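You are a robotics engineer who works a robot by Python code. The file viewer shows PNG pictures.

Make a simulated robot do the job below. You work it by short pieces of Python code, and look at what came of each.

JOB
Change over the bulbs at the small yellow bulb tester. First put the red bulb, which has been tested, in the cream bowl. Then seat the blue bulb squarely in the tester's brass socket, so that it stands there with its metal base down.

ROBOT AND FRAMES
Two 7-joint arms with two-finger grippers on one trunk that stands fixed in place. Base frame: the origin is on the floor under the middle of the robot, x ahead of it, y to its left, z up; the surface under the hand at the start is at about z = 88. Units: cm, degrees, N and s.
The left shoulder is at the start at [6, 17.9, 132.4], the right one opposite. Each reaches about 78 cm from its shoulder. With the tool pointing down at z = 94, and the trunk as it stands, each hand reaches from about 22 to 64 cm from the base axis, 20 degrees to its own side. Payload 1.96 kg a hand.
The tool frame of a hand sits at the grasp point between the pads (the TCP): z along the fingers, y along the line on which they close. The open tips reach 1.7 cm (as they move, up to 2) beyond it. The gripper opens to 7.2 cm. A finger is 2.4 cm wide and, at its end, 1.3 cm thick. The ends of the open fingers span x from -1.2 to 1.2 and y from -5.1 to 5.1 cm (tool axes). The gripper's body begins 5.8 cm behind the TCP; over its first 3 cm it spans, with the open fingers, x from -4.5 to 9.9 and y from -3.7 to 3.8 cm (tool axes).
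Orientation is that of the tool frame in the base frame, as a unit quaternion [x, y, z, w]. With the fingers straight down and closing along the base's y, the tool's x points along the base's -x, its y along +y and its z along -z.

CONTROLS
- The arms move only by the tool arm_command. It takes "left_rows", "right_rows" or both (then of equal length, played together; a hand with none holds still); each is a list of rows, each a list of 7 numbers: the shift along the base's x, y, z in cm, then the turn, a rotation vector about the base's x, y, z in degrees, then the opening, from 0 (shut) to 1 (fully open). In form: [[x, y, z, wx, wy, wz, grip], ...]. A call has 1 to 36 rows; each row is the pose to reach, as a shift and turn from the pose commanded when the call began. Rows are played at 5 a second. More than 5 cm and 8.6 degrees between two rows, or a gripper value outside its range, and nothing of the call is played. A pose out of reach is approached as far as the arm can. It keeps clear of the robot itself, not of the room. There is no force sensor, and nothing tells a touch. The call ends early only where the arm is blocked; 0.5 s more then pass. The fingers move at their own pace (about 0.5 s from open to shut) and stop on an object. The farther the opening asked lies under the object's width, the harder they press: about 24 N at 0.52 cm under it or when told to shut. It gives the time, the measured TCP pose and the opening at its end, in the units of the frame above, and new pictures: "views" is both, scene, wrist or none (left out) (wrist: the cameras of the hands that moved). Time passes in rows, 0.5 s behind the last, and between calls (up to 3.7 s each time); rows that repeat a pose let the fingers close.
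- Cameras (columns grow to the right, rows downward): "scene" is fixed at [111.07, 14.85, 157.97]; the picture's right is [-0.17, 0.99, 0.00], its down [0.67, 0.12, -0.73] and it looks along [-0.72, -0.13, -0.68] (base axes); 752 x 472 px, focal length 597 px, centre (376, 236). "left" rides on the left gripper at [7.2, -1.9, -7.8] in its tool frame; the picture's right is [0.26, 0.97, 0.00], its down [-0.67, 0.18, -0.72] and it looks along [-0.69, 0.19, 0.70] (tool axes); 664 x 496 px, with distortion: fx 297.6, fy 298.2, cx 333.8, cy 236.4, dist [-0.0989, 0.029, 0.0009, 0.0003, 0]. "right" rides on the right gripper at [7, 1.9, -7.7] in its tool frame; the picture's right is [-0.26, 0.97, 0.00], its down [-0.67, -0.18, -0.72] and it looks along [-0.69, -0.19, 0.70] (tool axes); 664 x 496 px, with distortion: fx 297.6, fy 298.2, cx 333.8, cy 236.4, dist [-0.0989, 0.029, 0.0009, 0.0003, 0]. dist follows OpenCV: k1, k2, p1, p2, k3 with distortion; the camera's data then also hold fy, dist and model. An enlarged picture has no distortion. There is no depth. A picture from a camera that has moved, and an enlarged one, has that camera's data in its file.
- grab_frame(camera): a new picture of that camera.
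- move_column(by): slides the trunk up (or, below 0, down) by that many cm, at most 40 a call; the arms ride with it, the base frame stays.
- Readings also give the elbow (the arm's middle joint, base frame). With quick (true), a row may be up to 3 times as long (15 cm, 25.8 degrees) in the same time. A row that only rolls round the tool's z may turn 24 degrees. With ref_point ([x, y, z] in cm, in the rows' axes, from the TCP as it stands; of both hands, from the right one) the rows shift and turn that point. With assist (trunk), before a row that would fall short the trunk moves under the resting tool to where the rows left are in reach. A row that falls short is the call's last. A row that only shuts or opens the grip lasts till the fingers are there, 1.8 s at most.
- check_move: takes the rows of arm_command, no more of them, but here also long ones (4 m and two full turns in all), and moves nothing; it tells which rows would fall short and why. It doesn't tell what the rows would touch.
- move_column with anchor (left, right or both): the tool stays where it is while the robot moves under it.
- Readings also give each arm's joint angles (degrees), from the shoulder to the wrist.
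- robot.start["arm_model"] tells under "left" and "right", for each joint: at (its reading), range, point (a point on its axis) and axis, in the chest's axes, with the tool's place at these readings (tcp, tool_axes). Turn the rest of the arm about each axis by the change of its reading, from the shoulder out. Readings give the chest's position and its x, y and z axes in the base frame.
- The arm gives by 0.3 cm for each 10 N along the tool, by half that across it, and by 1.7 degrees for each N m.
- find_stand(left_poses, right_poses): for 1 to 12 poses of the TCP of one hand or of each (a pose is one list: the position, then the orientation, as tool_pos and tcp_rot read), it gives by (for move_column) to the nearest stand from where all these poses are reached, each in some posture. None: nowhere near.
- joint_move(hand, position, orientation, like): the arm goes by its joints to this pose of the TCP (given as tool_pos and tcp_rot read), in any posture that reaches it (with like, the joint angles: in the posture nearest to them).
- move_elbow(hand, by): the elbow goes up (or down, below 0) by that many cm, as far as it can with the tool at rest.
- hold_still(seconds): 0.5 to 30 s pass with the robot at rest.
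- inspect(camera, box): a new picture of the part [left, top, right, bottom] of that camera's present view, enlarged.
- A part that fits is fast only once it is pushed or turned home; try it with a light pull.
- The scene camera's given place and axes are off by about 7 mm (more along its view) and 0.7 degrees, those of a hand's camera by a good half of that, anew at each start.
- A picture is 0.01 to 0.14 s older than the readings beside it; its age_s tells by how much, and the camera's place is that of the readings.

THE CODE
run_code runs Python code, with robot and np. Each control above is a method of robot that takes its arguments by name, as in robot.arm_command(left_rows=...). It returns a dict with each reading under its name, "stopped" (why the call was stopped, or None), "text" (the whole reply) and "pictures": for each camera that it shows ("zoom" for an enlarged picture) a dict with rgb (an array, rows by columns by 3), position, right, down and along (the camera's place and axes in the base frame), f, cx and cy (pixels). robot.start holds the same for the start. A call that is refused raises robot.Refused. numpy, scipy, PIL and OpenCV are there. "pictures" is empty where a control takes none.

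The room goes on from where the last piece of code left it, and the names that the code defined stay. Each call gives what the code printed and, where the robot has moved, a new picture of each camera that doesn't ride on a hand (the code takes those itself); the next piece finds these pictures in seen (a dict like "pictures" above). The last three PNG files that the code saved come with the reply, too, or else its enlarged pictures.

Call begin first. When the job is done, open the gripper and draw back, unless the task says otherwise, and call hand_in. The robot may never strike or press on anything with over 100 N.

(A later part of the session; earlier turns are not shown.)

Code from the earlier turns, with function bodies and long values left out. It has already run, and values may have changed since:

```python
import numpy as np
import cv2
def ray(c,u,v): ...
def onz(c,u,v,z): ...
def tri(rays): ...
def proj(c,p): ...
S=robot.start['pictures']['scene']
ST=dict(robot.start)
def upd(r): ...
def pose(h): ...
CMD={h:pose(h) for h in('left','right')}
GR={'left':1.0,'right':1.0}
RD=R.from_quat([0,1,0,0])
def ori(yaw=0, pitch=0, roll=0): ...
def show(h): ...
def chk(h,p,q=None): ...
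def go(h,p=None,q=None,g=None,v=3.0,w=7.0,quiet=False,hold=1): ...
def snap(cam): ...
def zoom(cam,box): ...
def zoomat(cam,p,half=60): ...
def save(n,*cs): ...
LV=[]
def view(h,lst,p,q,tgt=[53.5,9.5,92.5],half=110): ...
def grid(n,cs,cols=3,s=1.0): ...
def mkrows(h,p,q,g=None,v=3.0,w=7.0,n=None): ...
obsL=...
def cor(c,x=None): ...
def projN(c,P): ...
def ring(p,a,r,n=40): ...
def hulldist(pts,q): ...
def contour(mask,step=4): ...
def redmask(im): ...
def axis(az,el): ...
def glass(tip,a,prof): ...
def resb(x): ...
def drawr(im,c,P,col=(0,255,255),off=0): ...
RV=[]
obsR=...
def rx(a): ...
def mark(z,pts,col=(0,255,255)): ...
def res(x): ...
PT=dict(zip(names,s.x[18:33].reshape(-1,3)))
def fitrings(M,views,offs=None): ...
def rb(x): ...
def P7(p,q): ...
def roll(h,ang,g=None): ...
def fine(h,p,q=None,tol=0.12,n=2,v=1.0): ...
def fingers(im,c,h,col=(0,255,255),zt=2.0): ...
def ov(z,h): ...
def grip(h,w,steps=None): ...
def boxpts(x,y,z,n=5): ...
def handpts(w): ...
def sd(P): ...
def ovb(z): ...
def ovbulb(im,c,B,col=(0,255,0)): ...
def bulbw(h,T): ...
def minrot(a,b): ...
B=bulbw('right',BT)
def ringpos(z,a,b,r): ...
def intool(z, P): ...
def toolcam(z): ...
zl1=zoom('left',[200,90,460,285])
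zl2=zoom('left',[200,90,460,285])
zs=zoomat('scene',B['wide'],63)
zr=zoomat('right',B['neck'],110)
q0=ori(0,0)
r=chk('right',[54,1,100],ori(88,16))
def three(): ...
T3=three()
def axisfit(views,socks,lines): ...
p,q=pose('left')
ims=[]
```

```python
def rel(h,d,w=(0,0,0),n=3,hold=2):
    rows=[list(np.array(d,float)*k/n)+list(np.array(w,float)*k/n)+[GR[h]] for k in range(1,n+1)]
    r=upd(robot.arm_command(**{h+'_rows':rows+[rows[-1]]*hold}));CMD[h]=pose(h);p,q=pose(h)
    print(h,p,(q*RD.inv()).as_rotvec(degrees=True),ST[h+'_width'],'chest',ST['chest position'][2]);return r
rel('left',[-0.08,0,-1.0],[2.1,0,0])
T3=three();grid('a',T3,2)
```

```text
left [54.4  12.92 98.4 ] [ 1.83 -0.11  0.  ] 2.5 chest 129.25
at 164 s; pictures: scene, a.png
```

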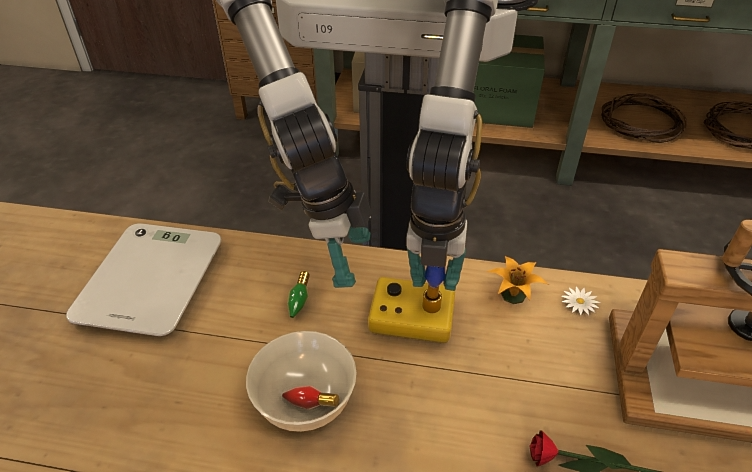

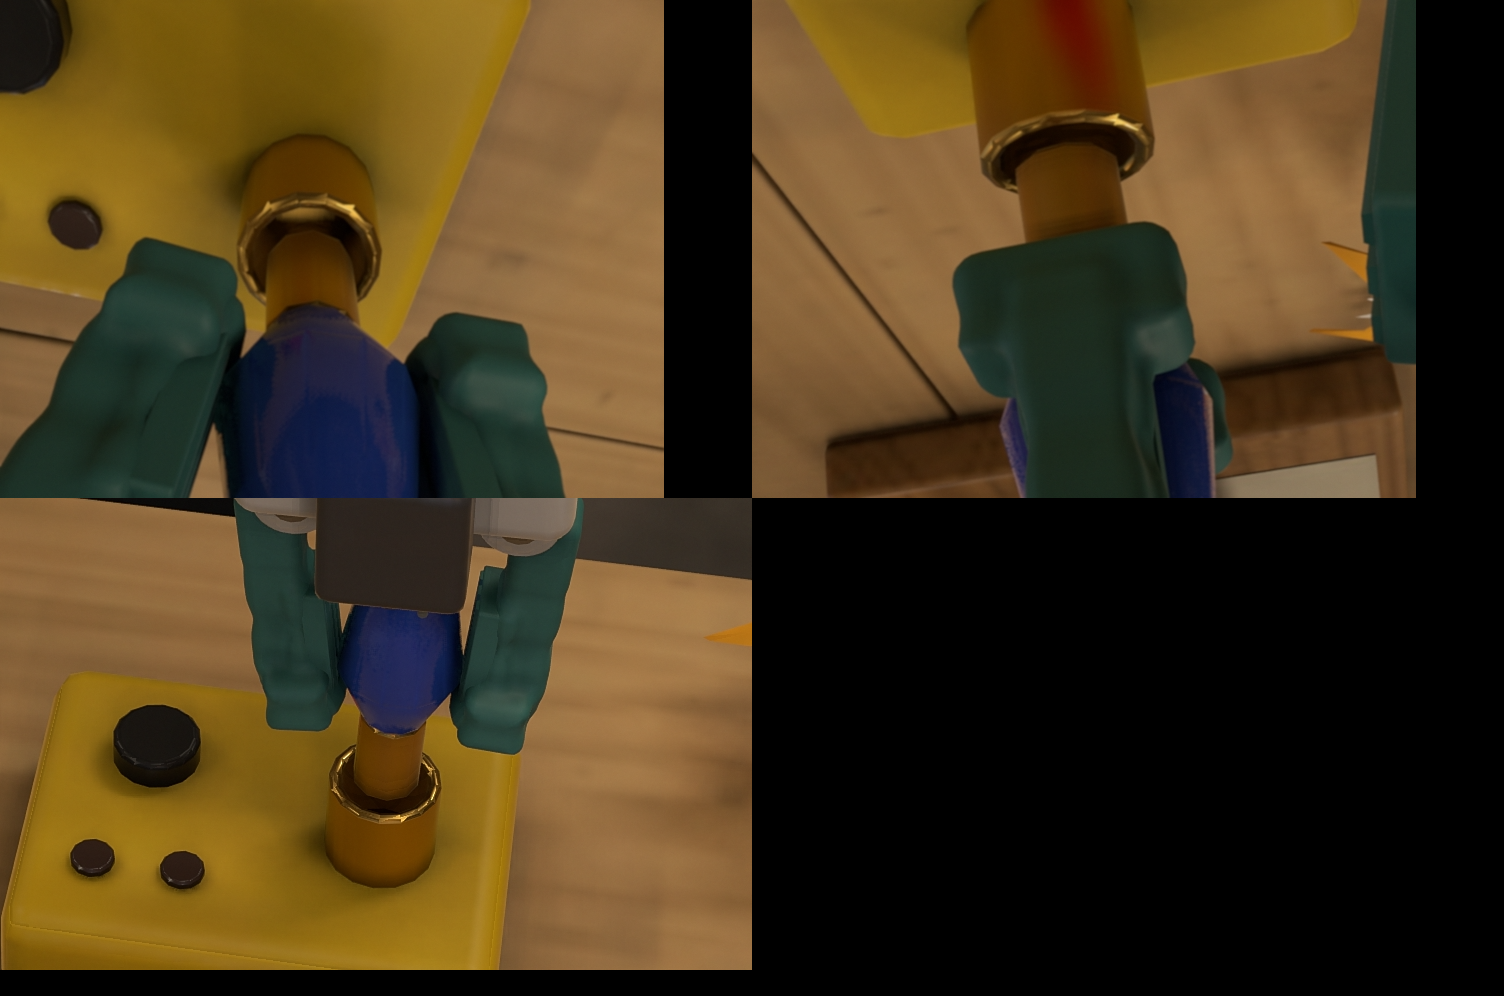

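```python
rel('left',[0,0,-1.5],n=6)
T3=three();grid('a',T3,2)
def shift(a,b,box):
    l,t,r_,b_=box;A=cv2.cvtColor(a['rgb'],cv2.COLOR_RGB2GRAY).astype(np.float32);Bm=cv2.cvtColor(b['rgb'],cv2.COLOR_RGB2GRAY).astype(np.float32)
    m=cv2.matchTemplate(Bm,A[t:b_,l:r_],cv2.TM_CCOEFF_NORMED);_,mx,_,loc=cv2.minMaxLoc(m);x,y=loc
    sub=lambda a,b,c:0.5*(a-c)/(a-2*b+c)
    try: return np.array([x+sub(*m[y,x-1:x+2])-l,y+sub(*m[y-1:y+2,x])-t,mx])
    except Exception: return np.array([x-l,y-t,mx])
SB=[310,150,440,420]
def sz(): return zoom('scene',[370,235,496,335])
sref=sz();save('b',sref)
```

```text
left [54.27 12.79 96.98] [ 1.83 -0.11  0.  ] 2.5 chest 129.25
at 166 s; pictures: scene, a.png, b.png
```

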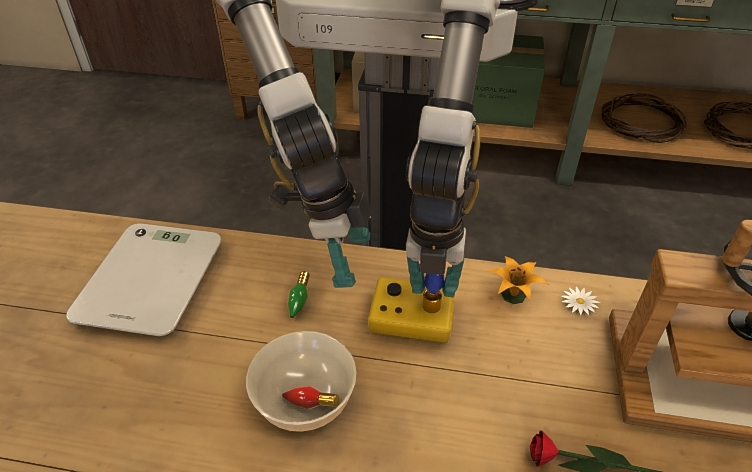

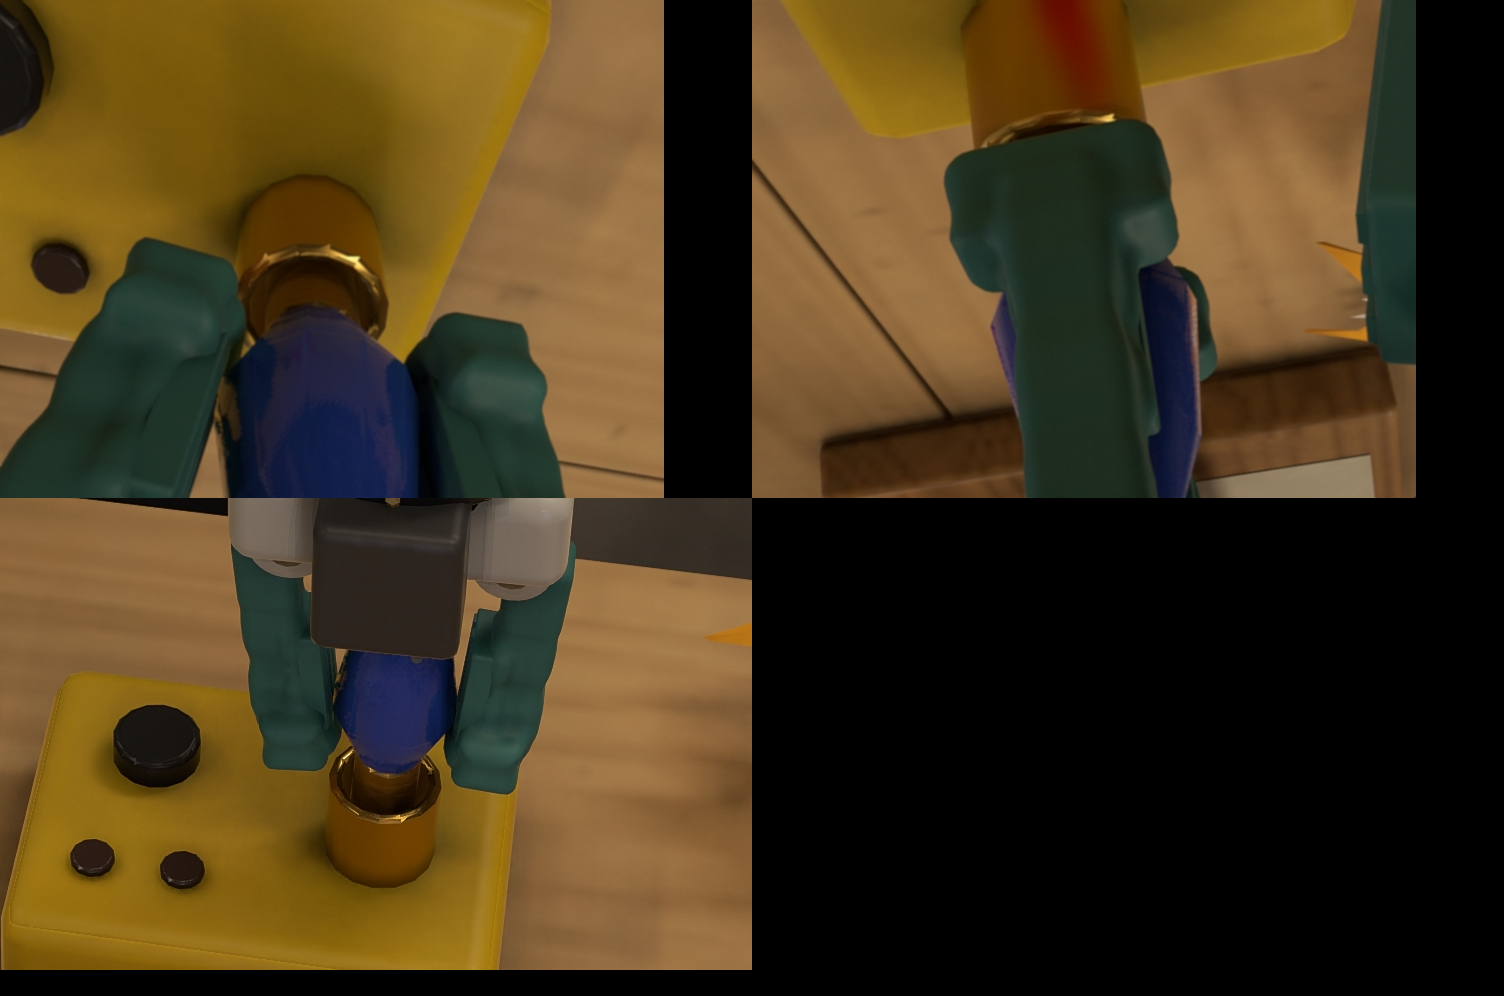

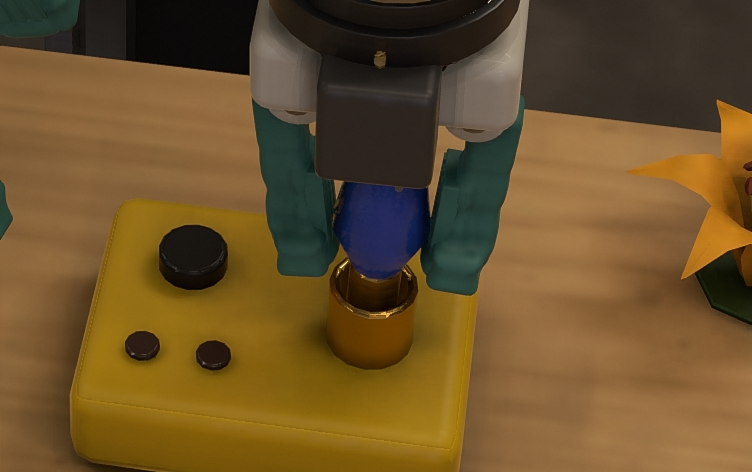

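```python
prev=0
for i in range(7):
    rel('left',[0,0,-0.2],n=1,hold=2)
    c=sz();sh=shift(sref,c,(300,110,450,190));st=shift(sref,c,(100,220,250,400))
    print(i,'hand px',sh,'step',round(sh[1]-prev,2),'tester',st)
    if i>0 and sh[1]-prev<0.55*first: break
    if i==0: first=sh[1]
    prev=sh[1]
T3=three();grid('a',T3,2)
```

```text
left [54.46 12.83 96.76] [ 1.83 -0.11  0.  ] 2.5 chest 129.25
0 hand px [-0.88  6.02  0.99] step 6.02 tester [ 0.01 -0.01  1.  ]
left [54.46 12.85 96.59] [ 1.83 -0.11  0.  ] 2.5 chest 129.25
1 hand px [-1.89 11.8   0.98] step 5.78 tester [ 0.01 -0.01  1.  ]
left [54.52 12.77 96.32] [ 1.83 -0.11  0.  ] 2.5 chest 129.26
2 hand px [-2.8  16.15  0.98] step 4.36 tester [ 0.01 -0.02  1.  ]
left [54.53 12.76 96.31] [ 1.83 -0.11  0.  ] 2.5 chest 129.25
3 hand px [-3.26 16.5   0.97] step 0.35 tester [ 0.01 -0.    1.  ]
at 169 s; pictures: scene, a.png
```

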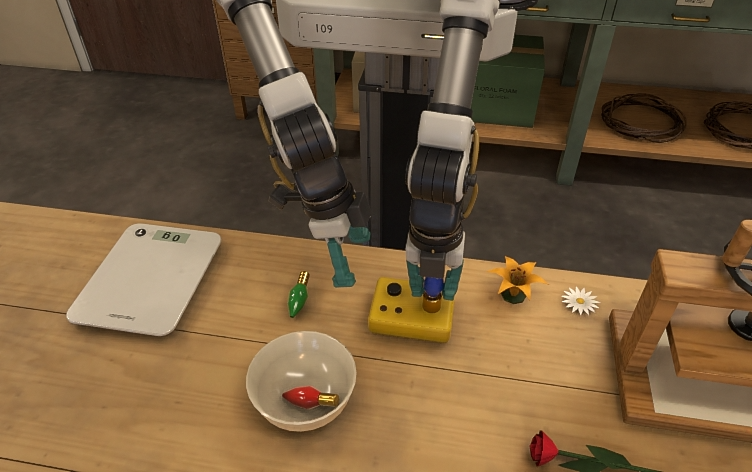

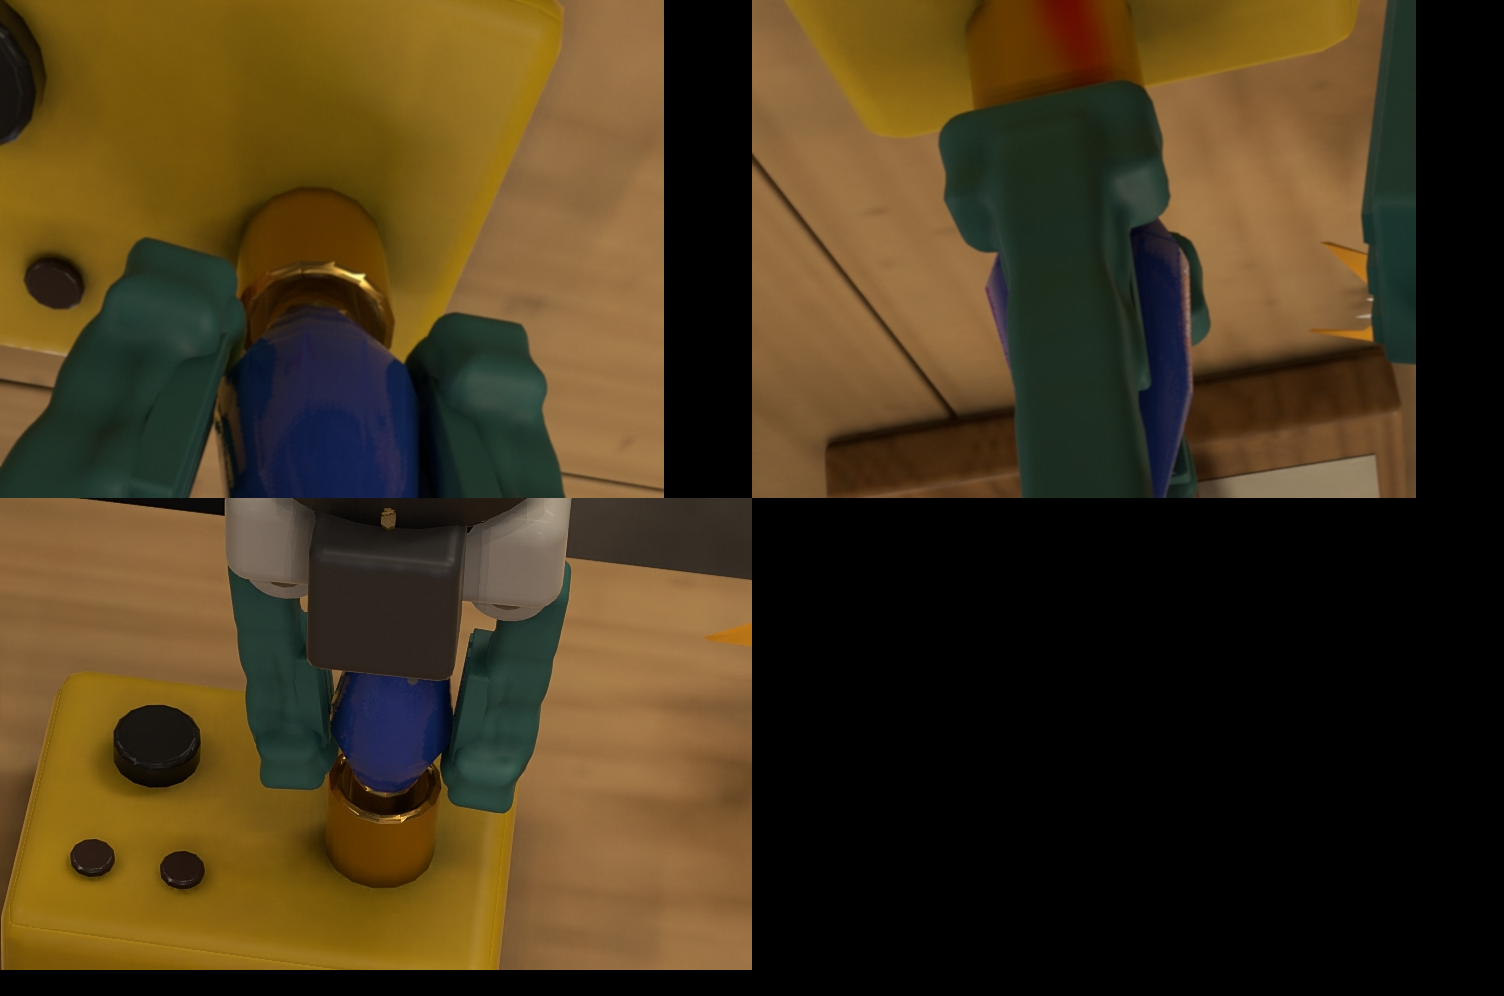

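```python
ims=[]
for z,sk in [(LV[2][1],obsL[2]['sock']),(LV[6][1],obsL[6]['sock']),(RV[4][1],obsR[4]['sock'])]:
    im=z['rgb'].copy();c=cor(z);off=np.array(sk)-proj(c,PT['sock'])
    drawr(im,c,ring(np.r_[PT['sock'][:2],91.9],np.array([0,0,1.]),1.03),(0,255,0),off)
    u_,v_=sk;ims.append(cv2.resize(im[max(0,v_-130):v_+90,u_-110:u_+110],None,fx=2,fy=2))
save('b',*ims)
rel('left',[0,0.03,0.17],n=1)
grip('left',4.4,[2.4,2.75,3.1,3.5,4.0])
robot.hold_still(seconds=1)
T3=three();grid('a',T3,2)
```

```text
left [54.57 12.75 96.32] [ 1.83 -0.11  0.  ] 2.5 chest 129.34
left pos [54.49 12.82 96.46] err [-0.08  0.07  0.14] rerr [0.   0.34 0.01] w 4.41 q [-7.3, 65.5, -0.9, 75.2, -1.5, 39.6, 8.0] elbow [31.6, 14.24, 137.41] chest z 129.34
at 173 s; pictures: scene, b.png, a.png
```

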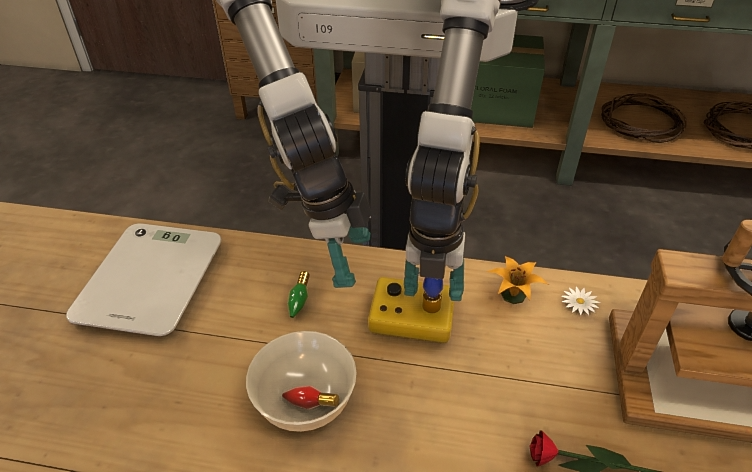

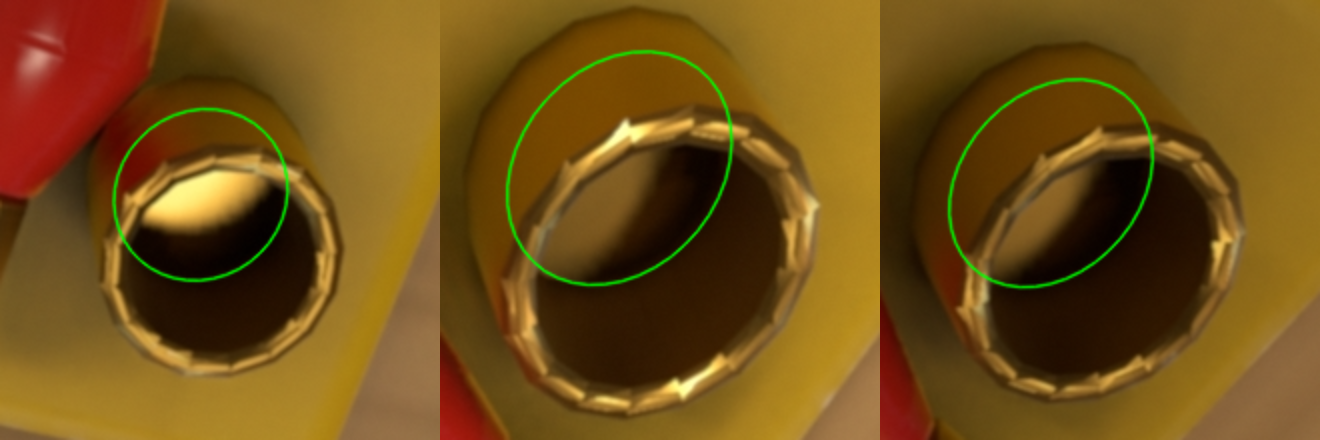

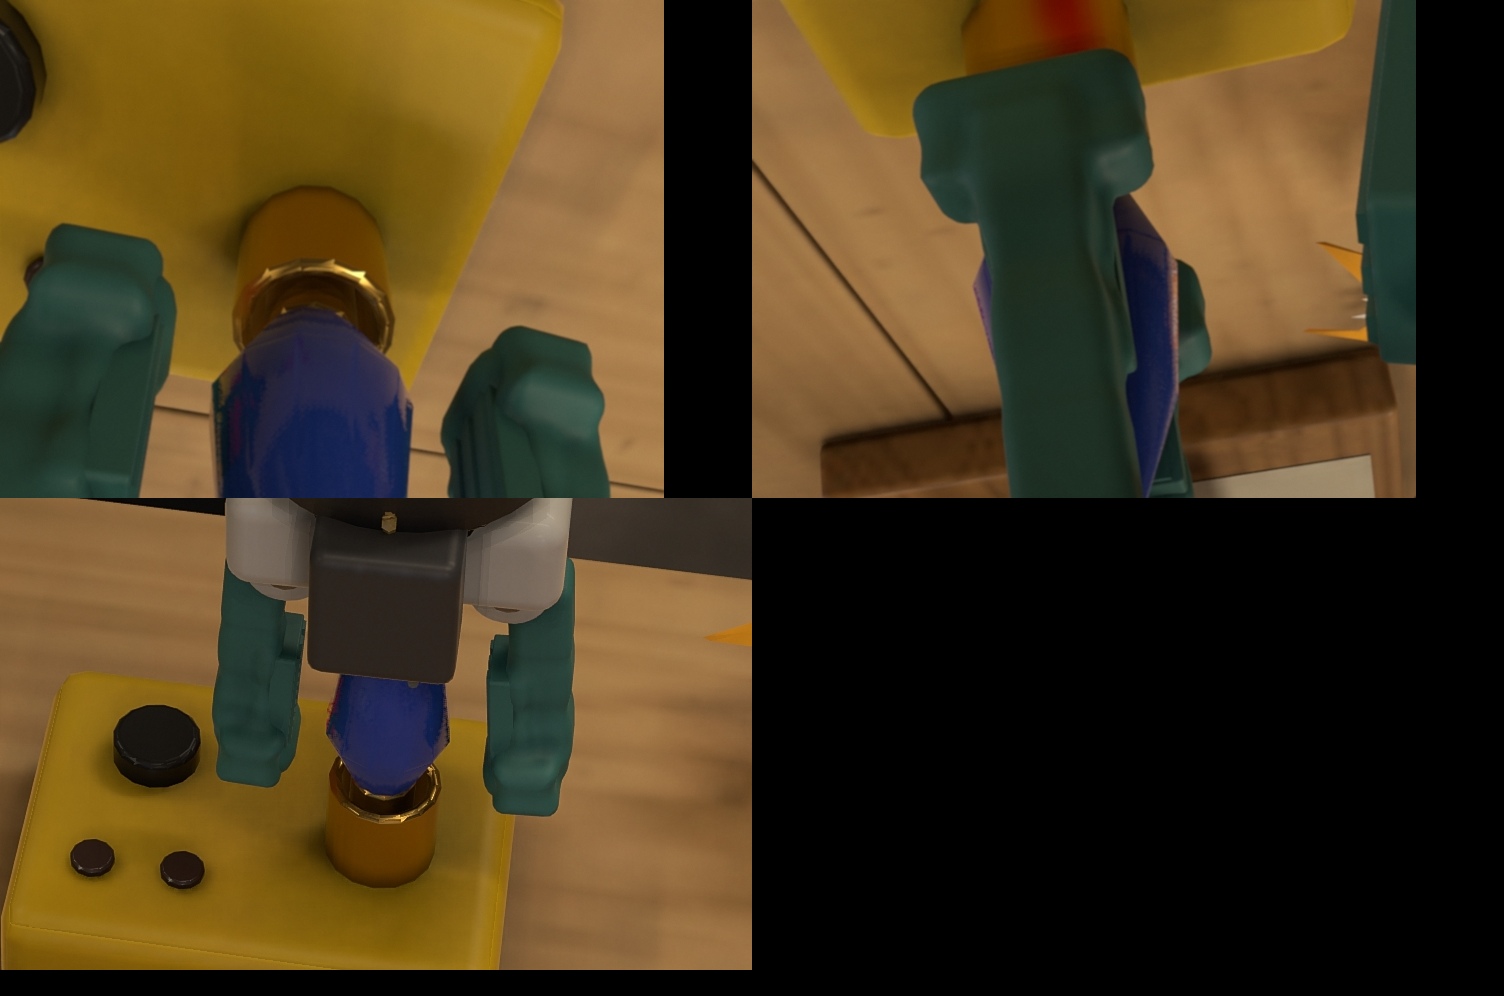

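```python
grip('left',5.6)
rel('left',[0,0,9],n=8)
go('left',[50,14,108],ori(0,0),g=1.0)
robot.hold_still(seconds=2)
T3=(zoomat('left',PT['sock']+[0,0,2],75),zoomat('right',PT['sock']+[0,0,2],85),zoomat('scene',PT['sock']+[0,0,2],63))
ims=[]
Bv={'tip':np.r_[PT['sock'][:2],99.8],'end':np.r_[PT['sock'][:2],91.9]}
for z in T3:
    im=ovbulb(z['rgb'].copy(),cor(z),Bv);drawr(im,cor(z),ring(PT['sock'],np.array([0,0,1.]),1.3),(0,255,255));ims.append(im)
grid('a',T3,2);grid('b',ims,2)
```

```text
left pos [54.5  12.81 96.46] err [-0.07  0.06  0.14] rerr [ 0.   -0.11 -0.  ] w 5.59 q [-7.4, 65.3, -1.0, 75.6, -1.5, 38.9, 8.2] elbow [31.65, 14.31, 137.67] chest z 129.34
left [ 54.25  12.82 105.43] [ 1.83 -0.34  0.  ] 5.59 chest 129.34
left pos [ 50.06  14.15 107.87] err [ 0.06  0.15 -0.13] rerr [ 0.23  0.34 -0.11] w 7.2 q [-4.9, 40.8, 0.1, 96.5, -0.3, 42.9, 5.1] elbow [26.13, 16.1, 147.67] chest z 129.34
at 179 s; pictures: scene, a.png, b.png
```

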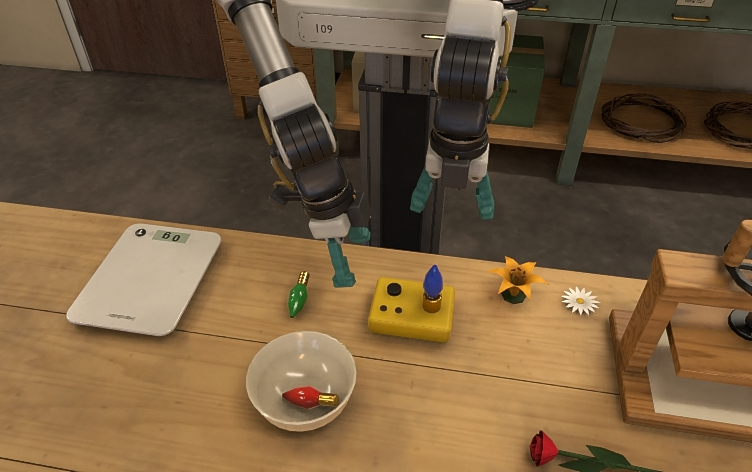

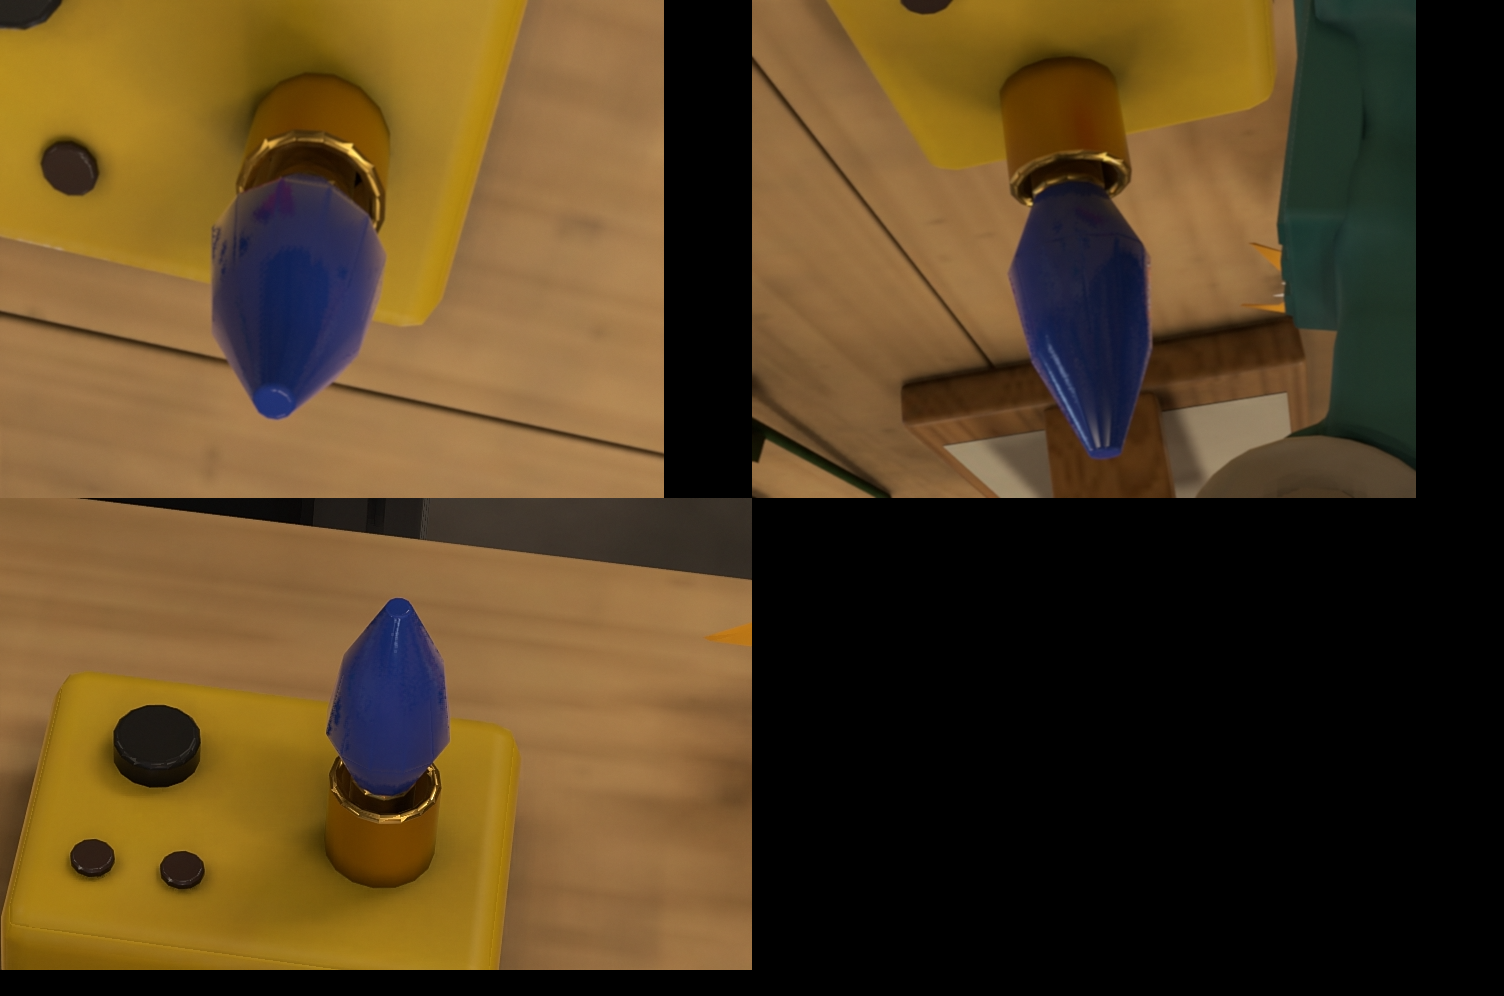

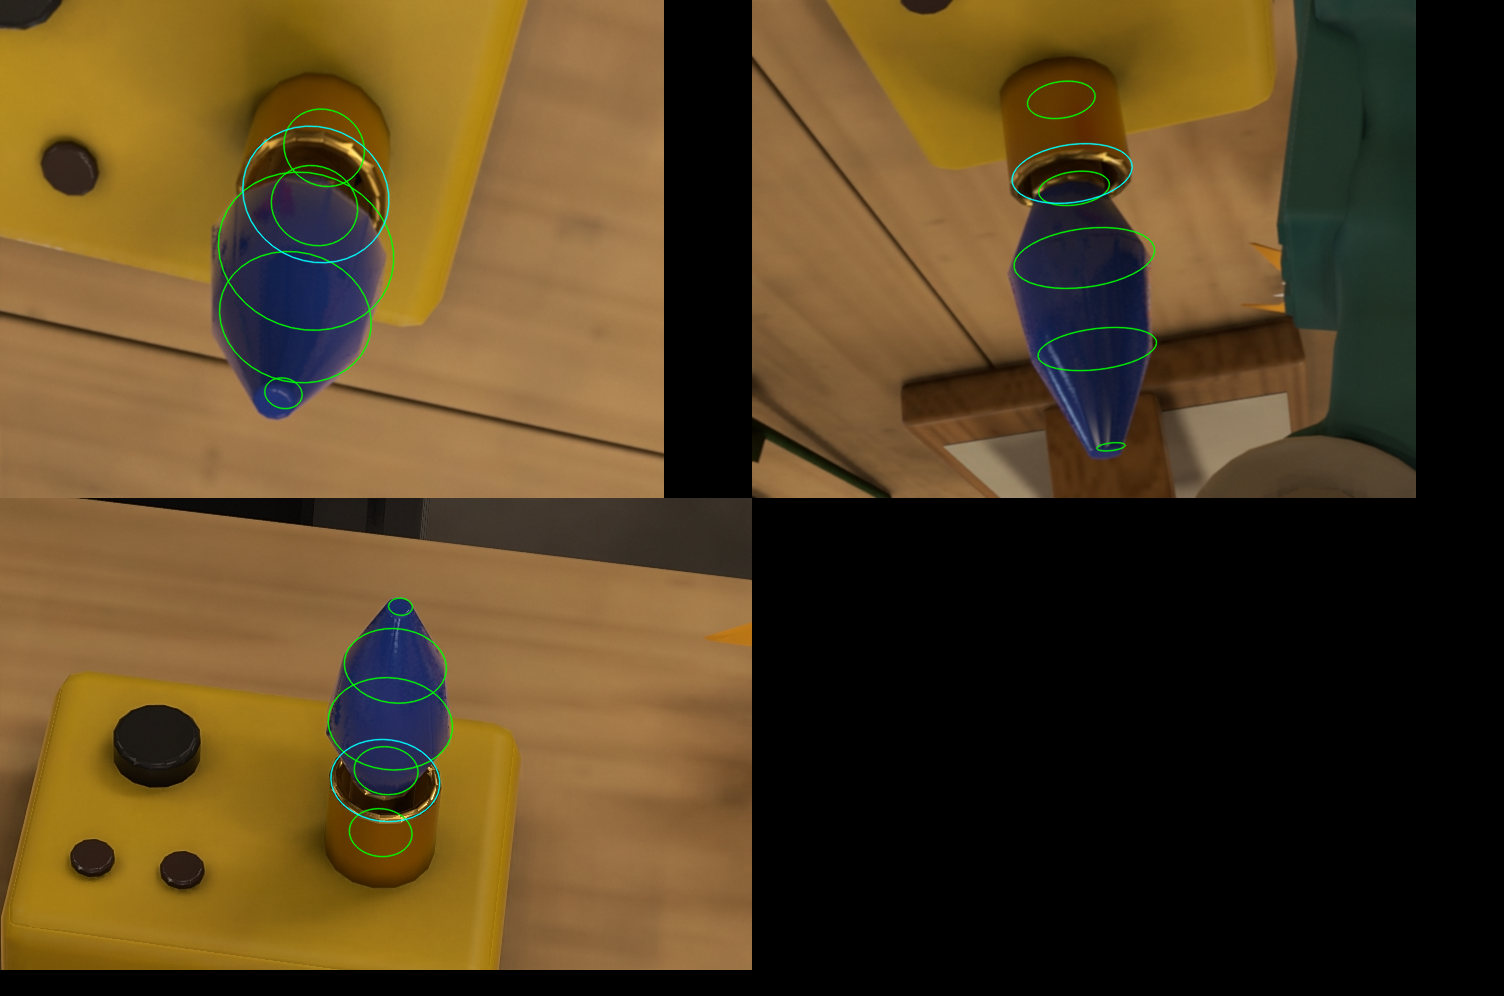

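```python
go('right',[50,-8,108],ori(70,12))
go('right',[40,-18,116],ori(10,8))
go('left',[40,22,117],ori(0,5))
robot.hold_still(seconds=3)
E=snap('scene')
d=np.abs(E['rgb'].astype(int)-S['rgb'].astype(int)).max(2)
save('a',np.repeat(np.clip(d*4,0,255).astype(np.uint8)[...,None],3,2),zoom('scene',[235,250,475,440]))
```

```text
right pos [ 50.1   -8.01 107.96] err [ 0.1  -0.01 -0.04] rerr [ 0.34  0.35 -0.18] w 7.21 q [19.1, 45.3, 34.3, 99.7, -21.1, 36.9, -47.8] elbow [26.68, -22.87, 146.46] chest z 129.34
right pos [ 39.8  -18.02 116.16] err [-0.2  -0.02  0.16] rerr [-0.35  0.14 -0.25] w 7.21 q [24.2, 8.9, 24.3, 129.3, -4.4, 34.8, -6.7] elbow [13.39, -19.45, 155.6] chest z 129.3
left pos [ 40.04  21.84 117.1 ] err [ 0.04 -0.16  0.1 ] rerr [-0.11 -0.04 -0.12] w 7.2 q [5.6, 9.4, -1.5, 125.2, 1.6, 40.4, -8.4] elbow [13.55, 18.76, 155.45] chest z 129.38
at 188 s; pictures: scene, a.png
```

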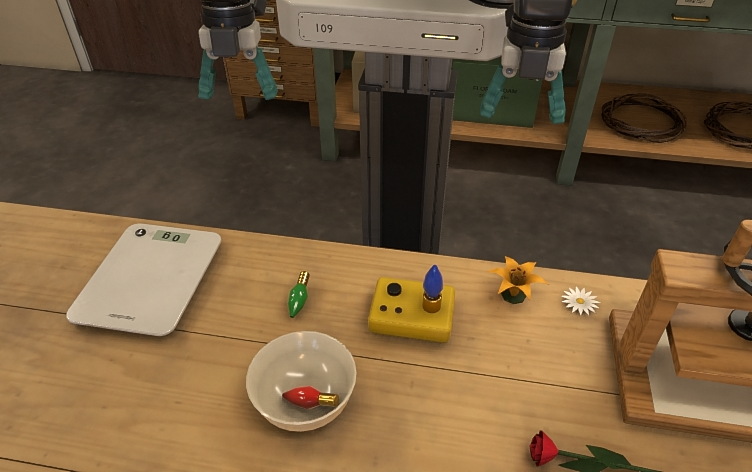

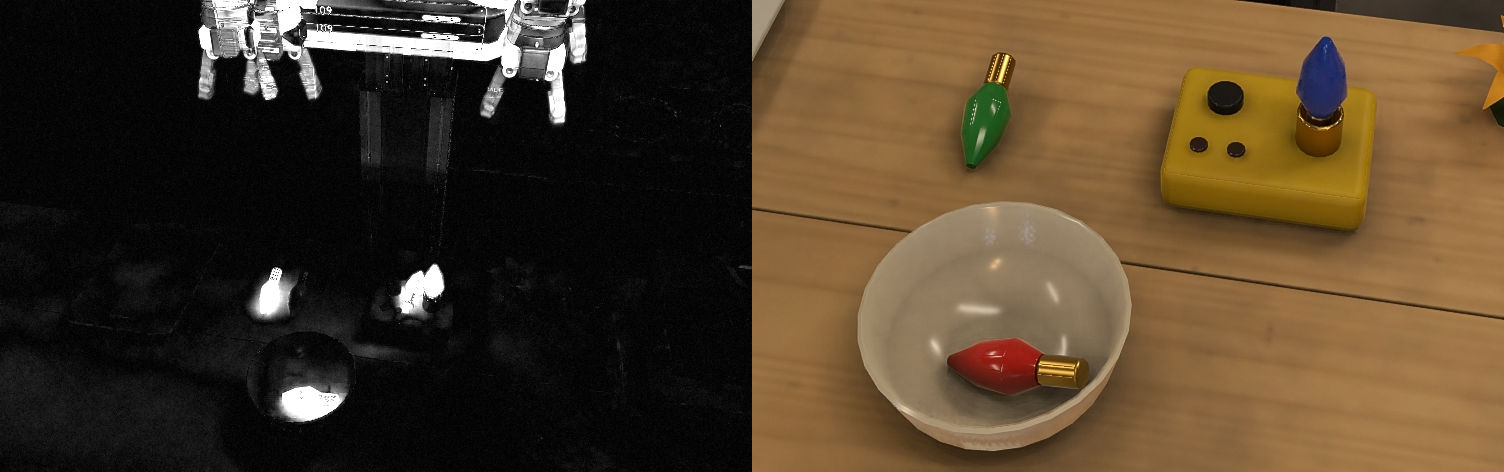

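Request:
hand_in()

```text
Handed in.
```

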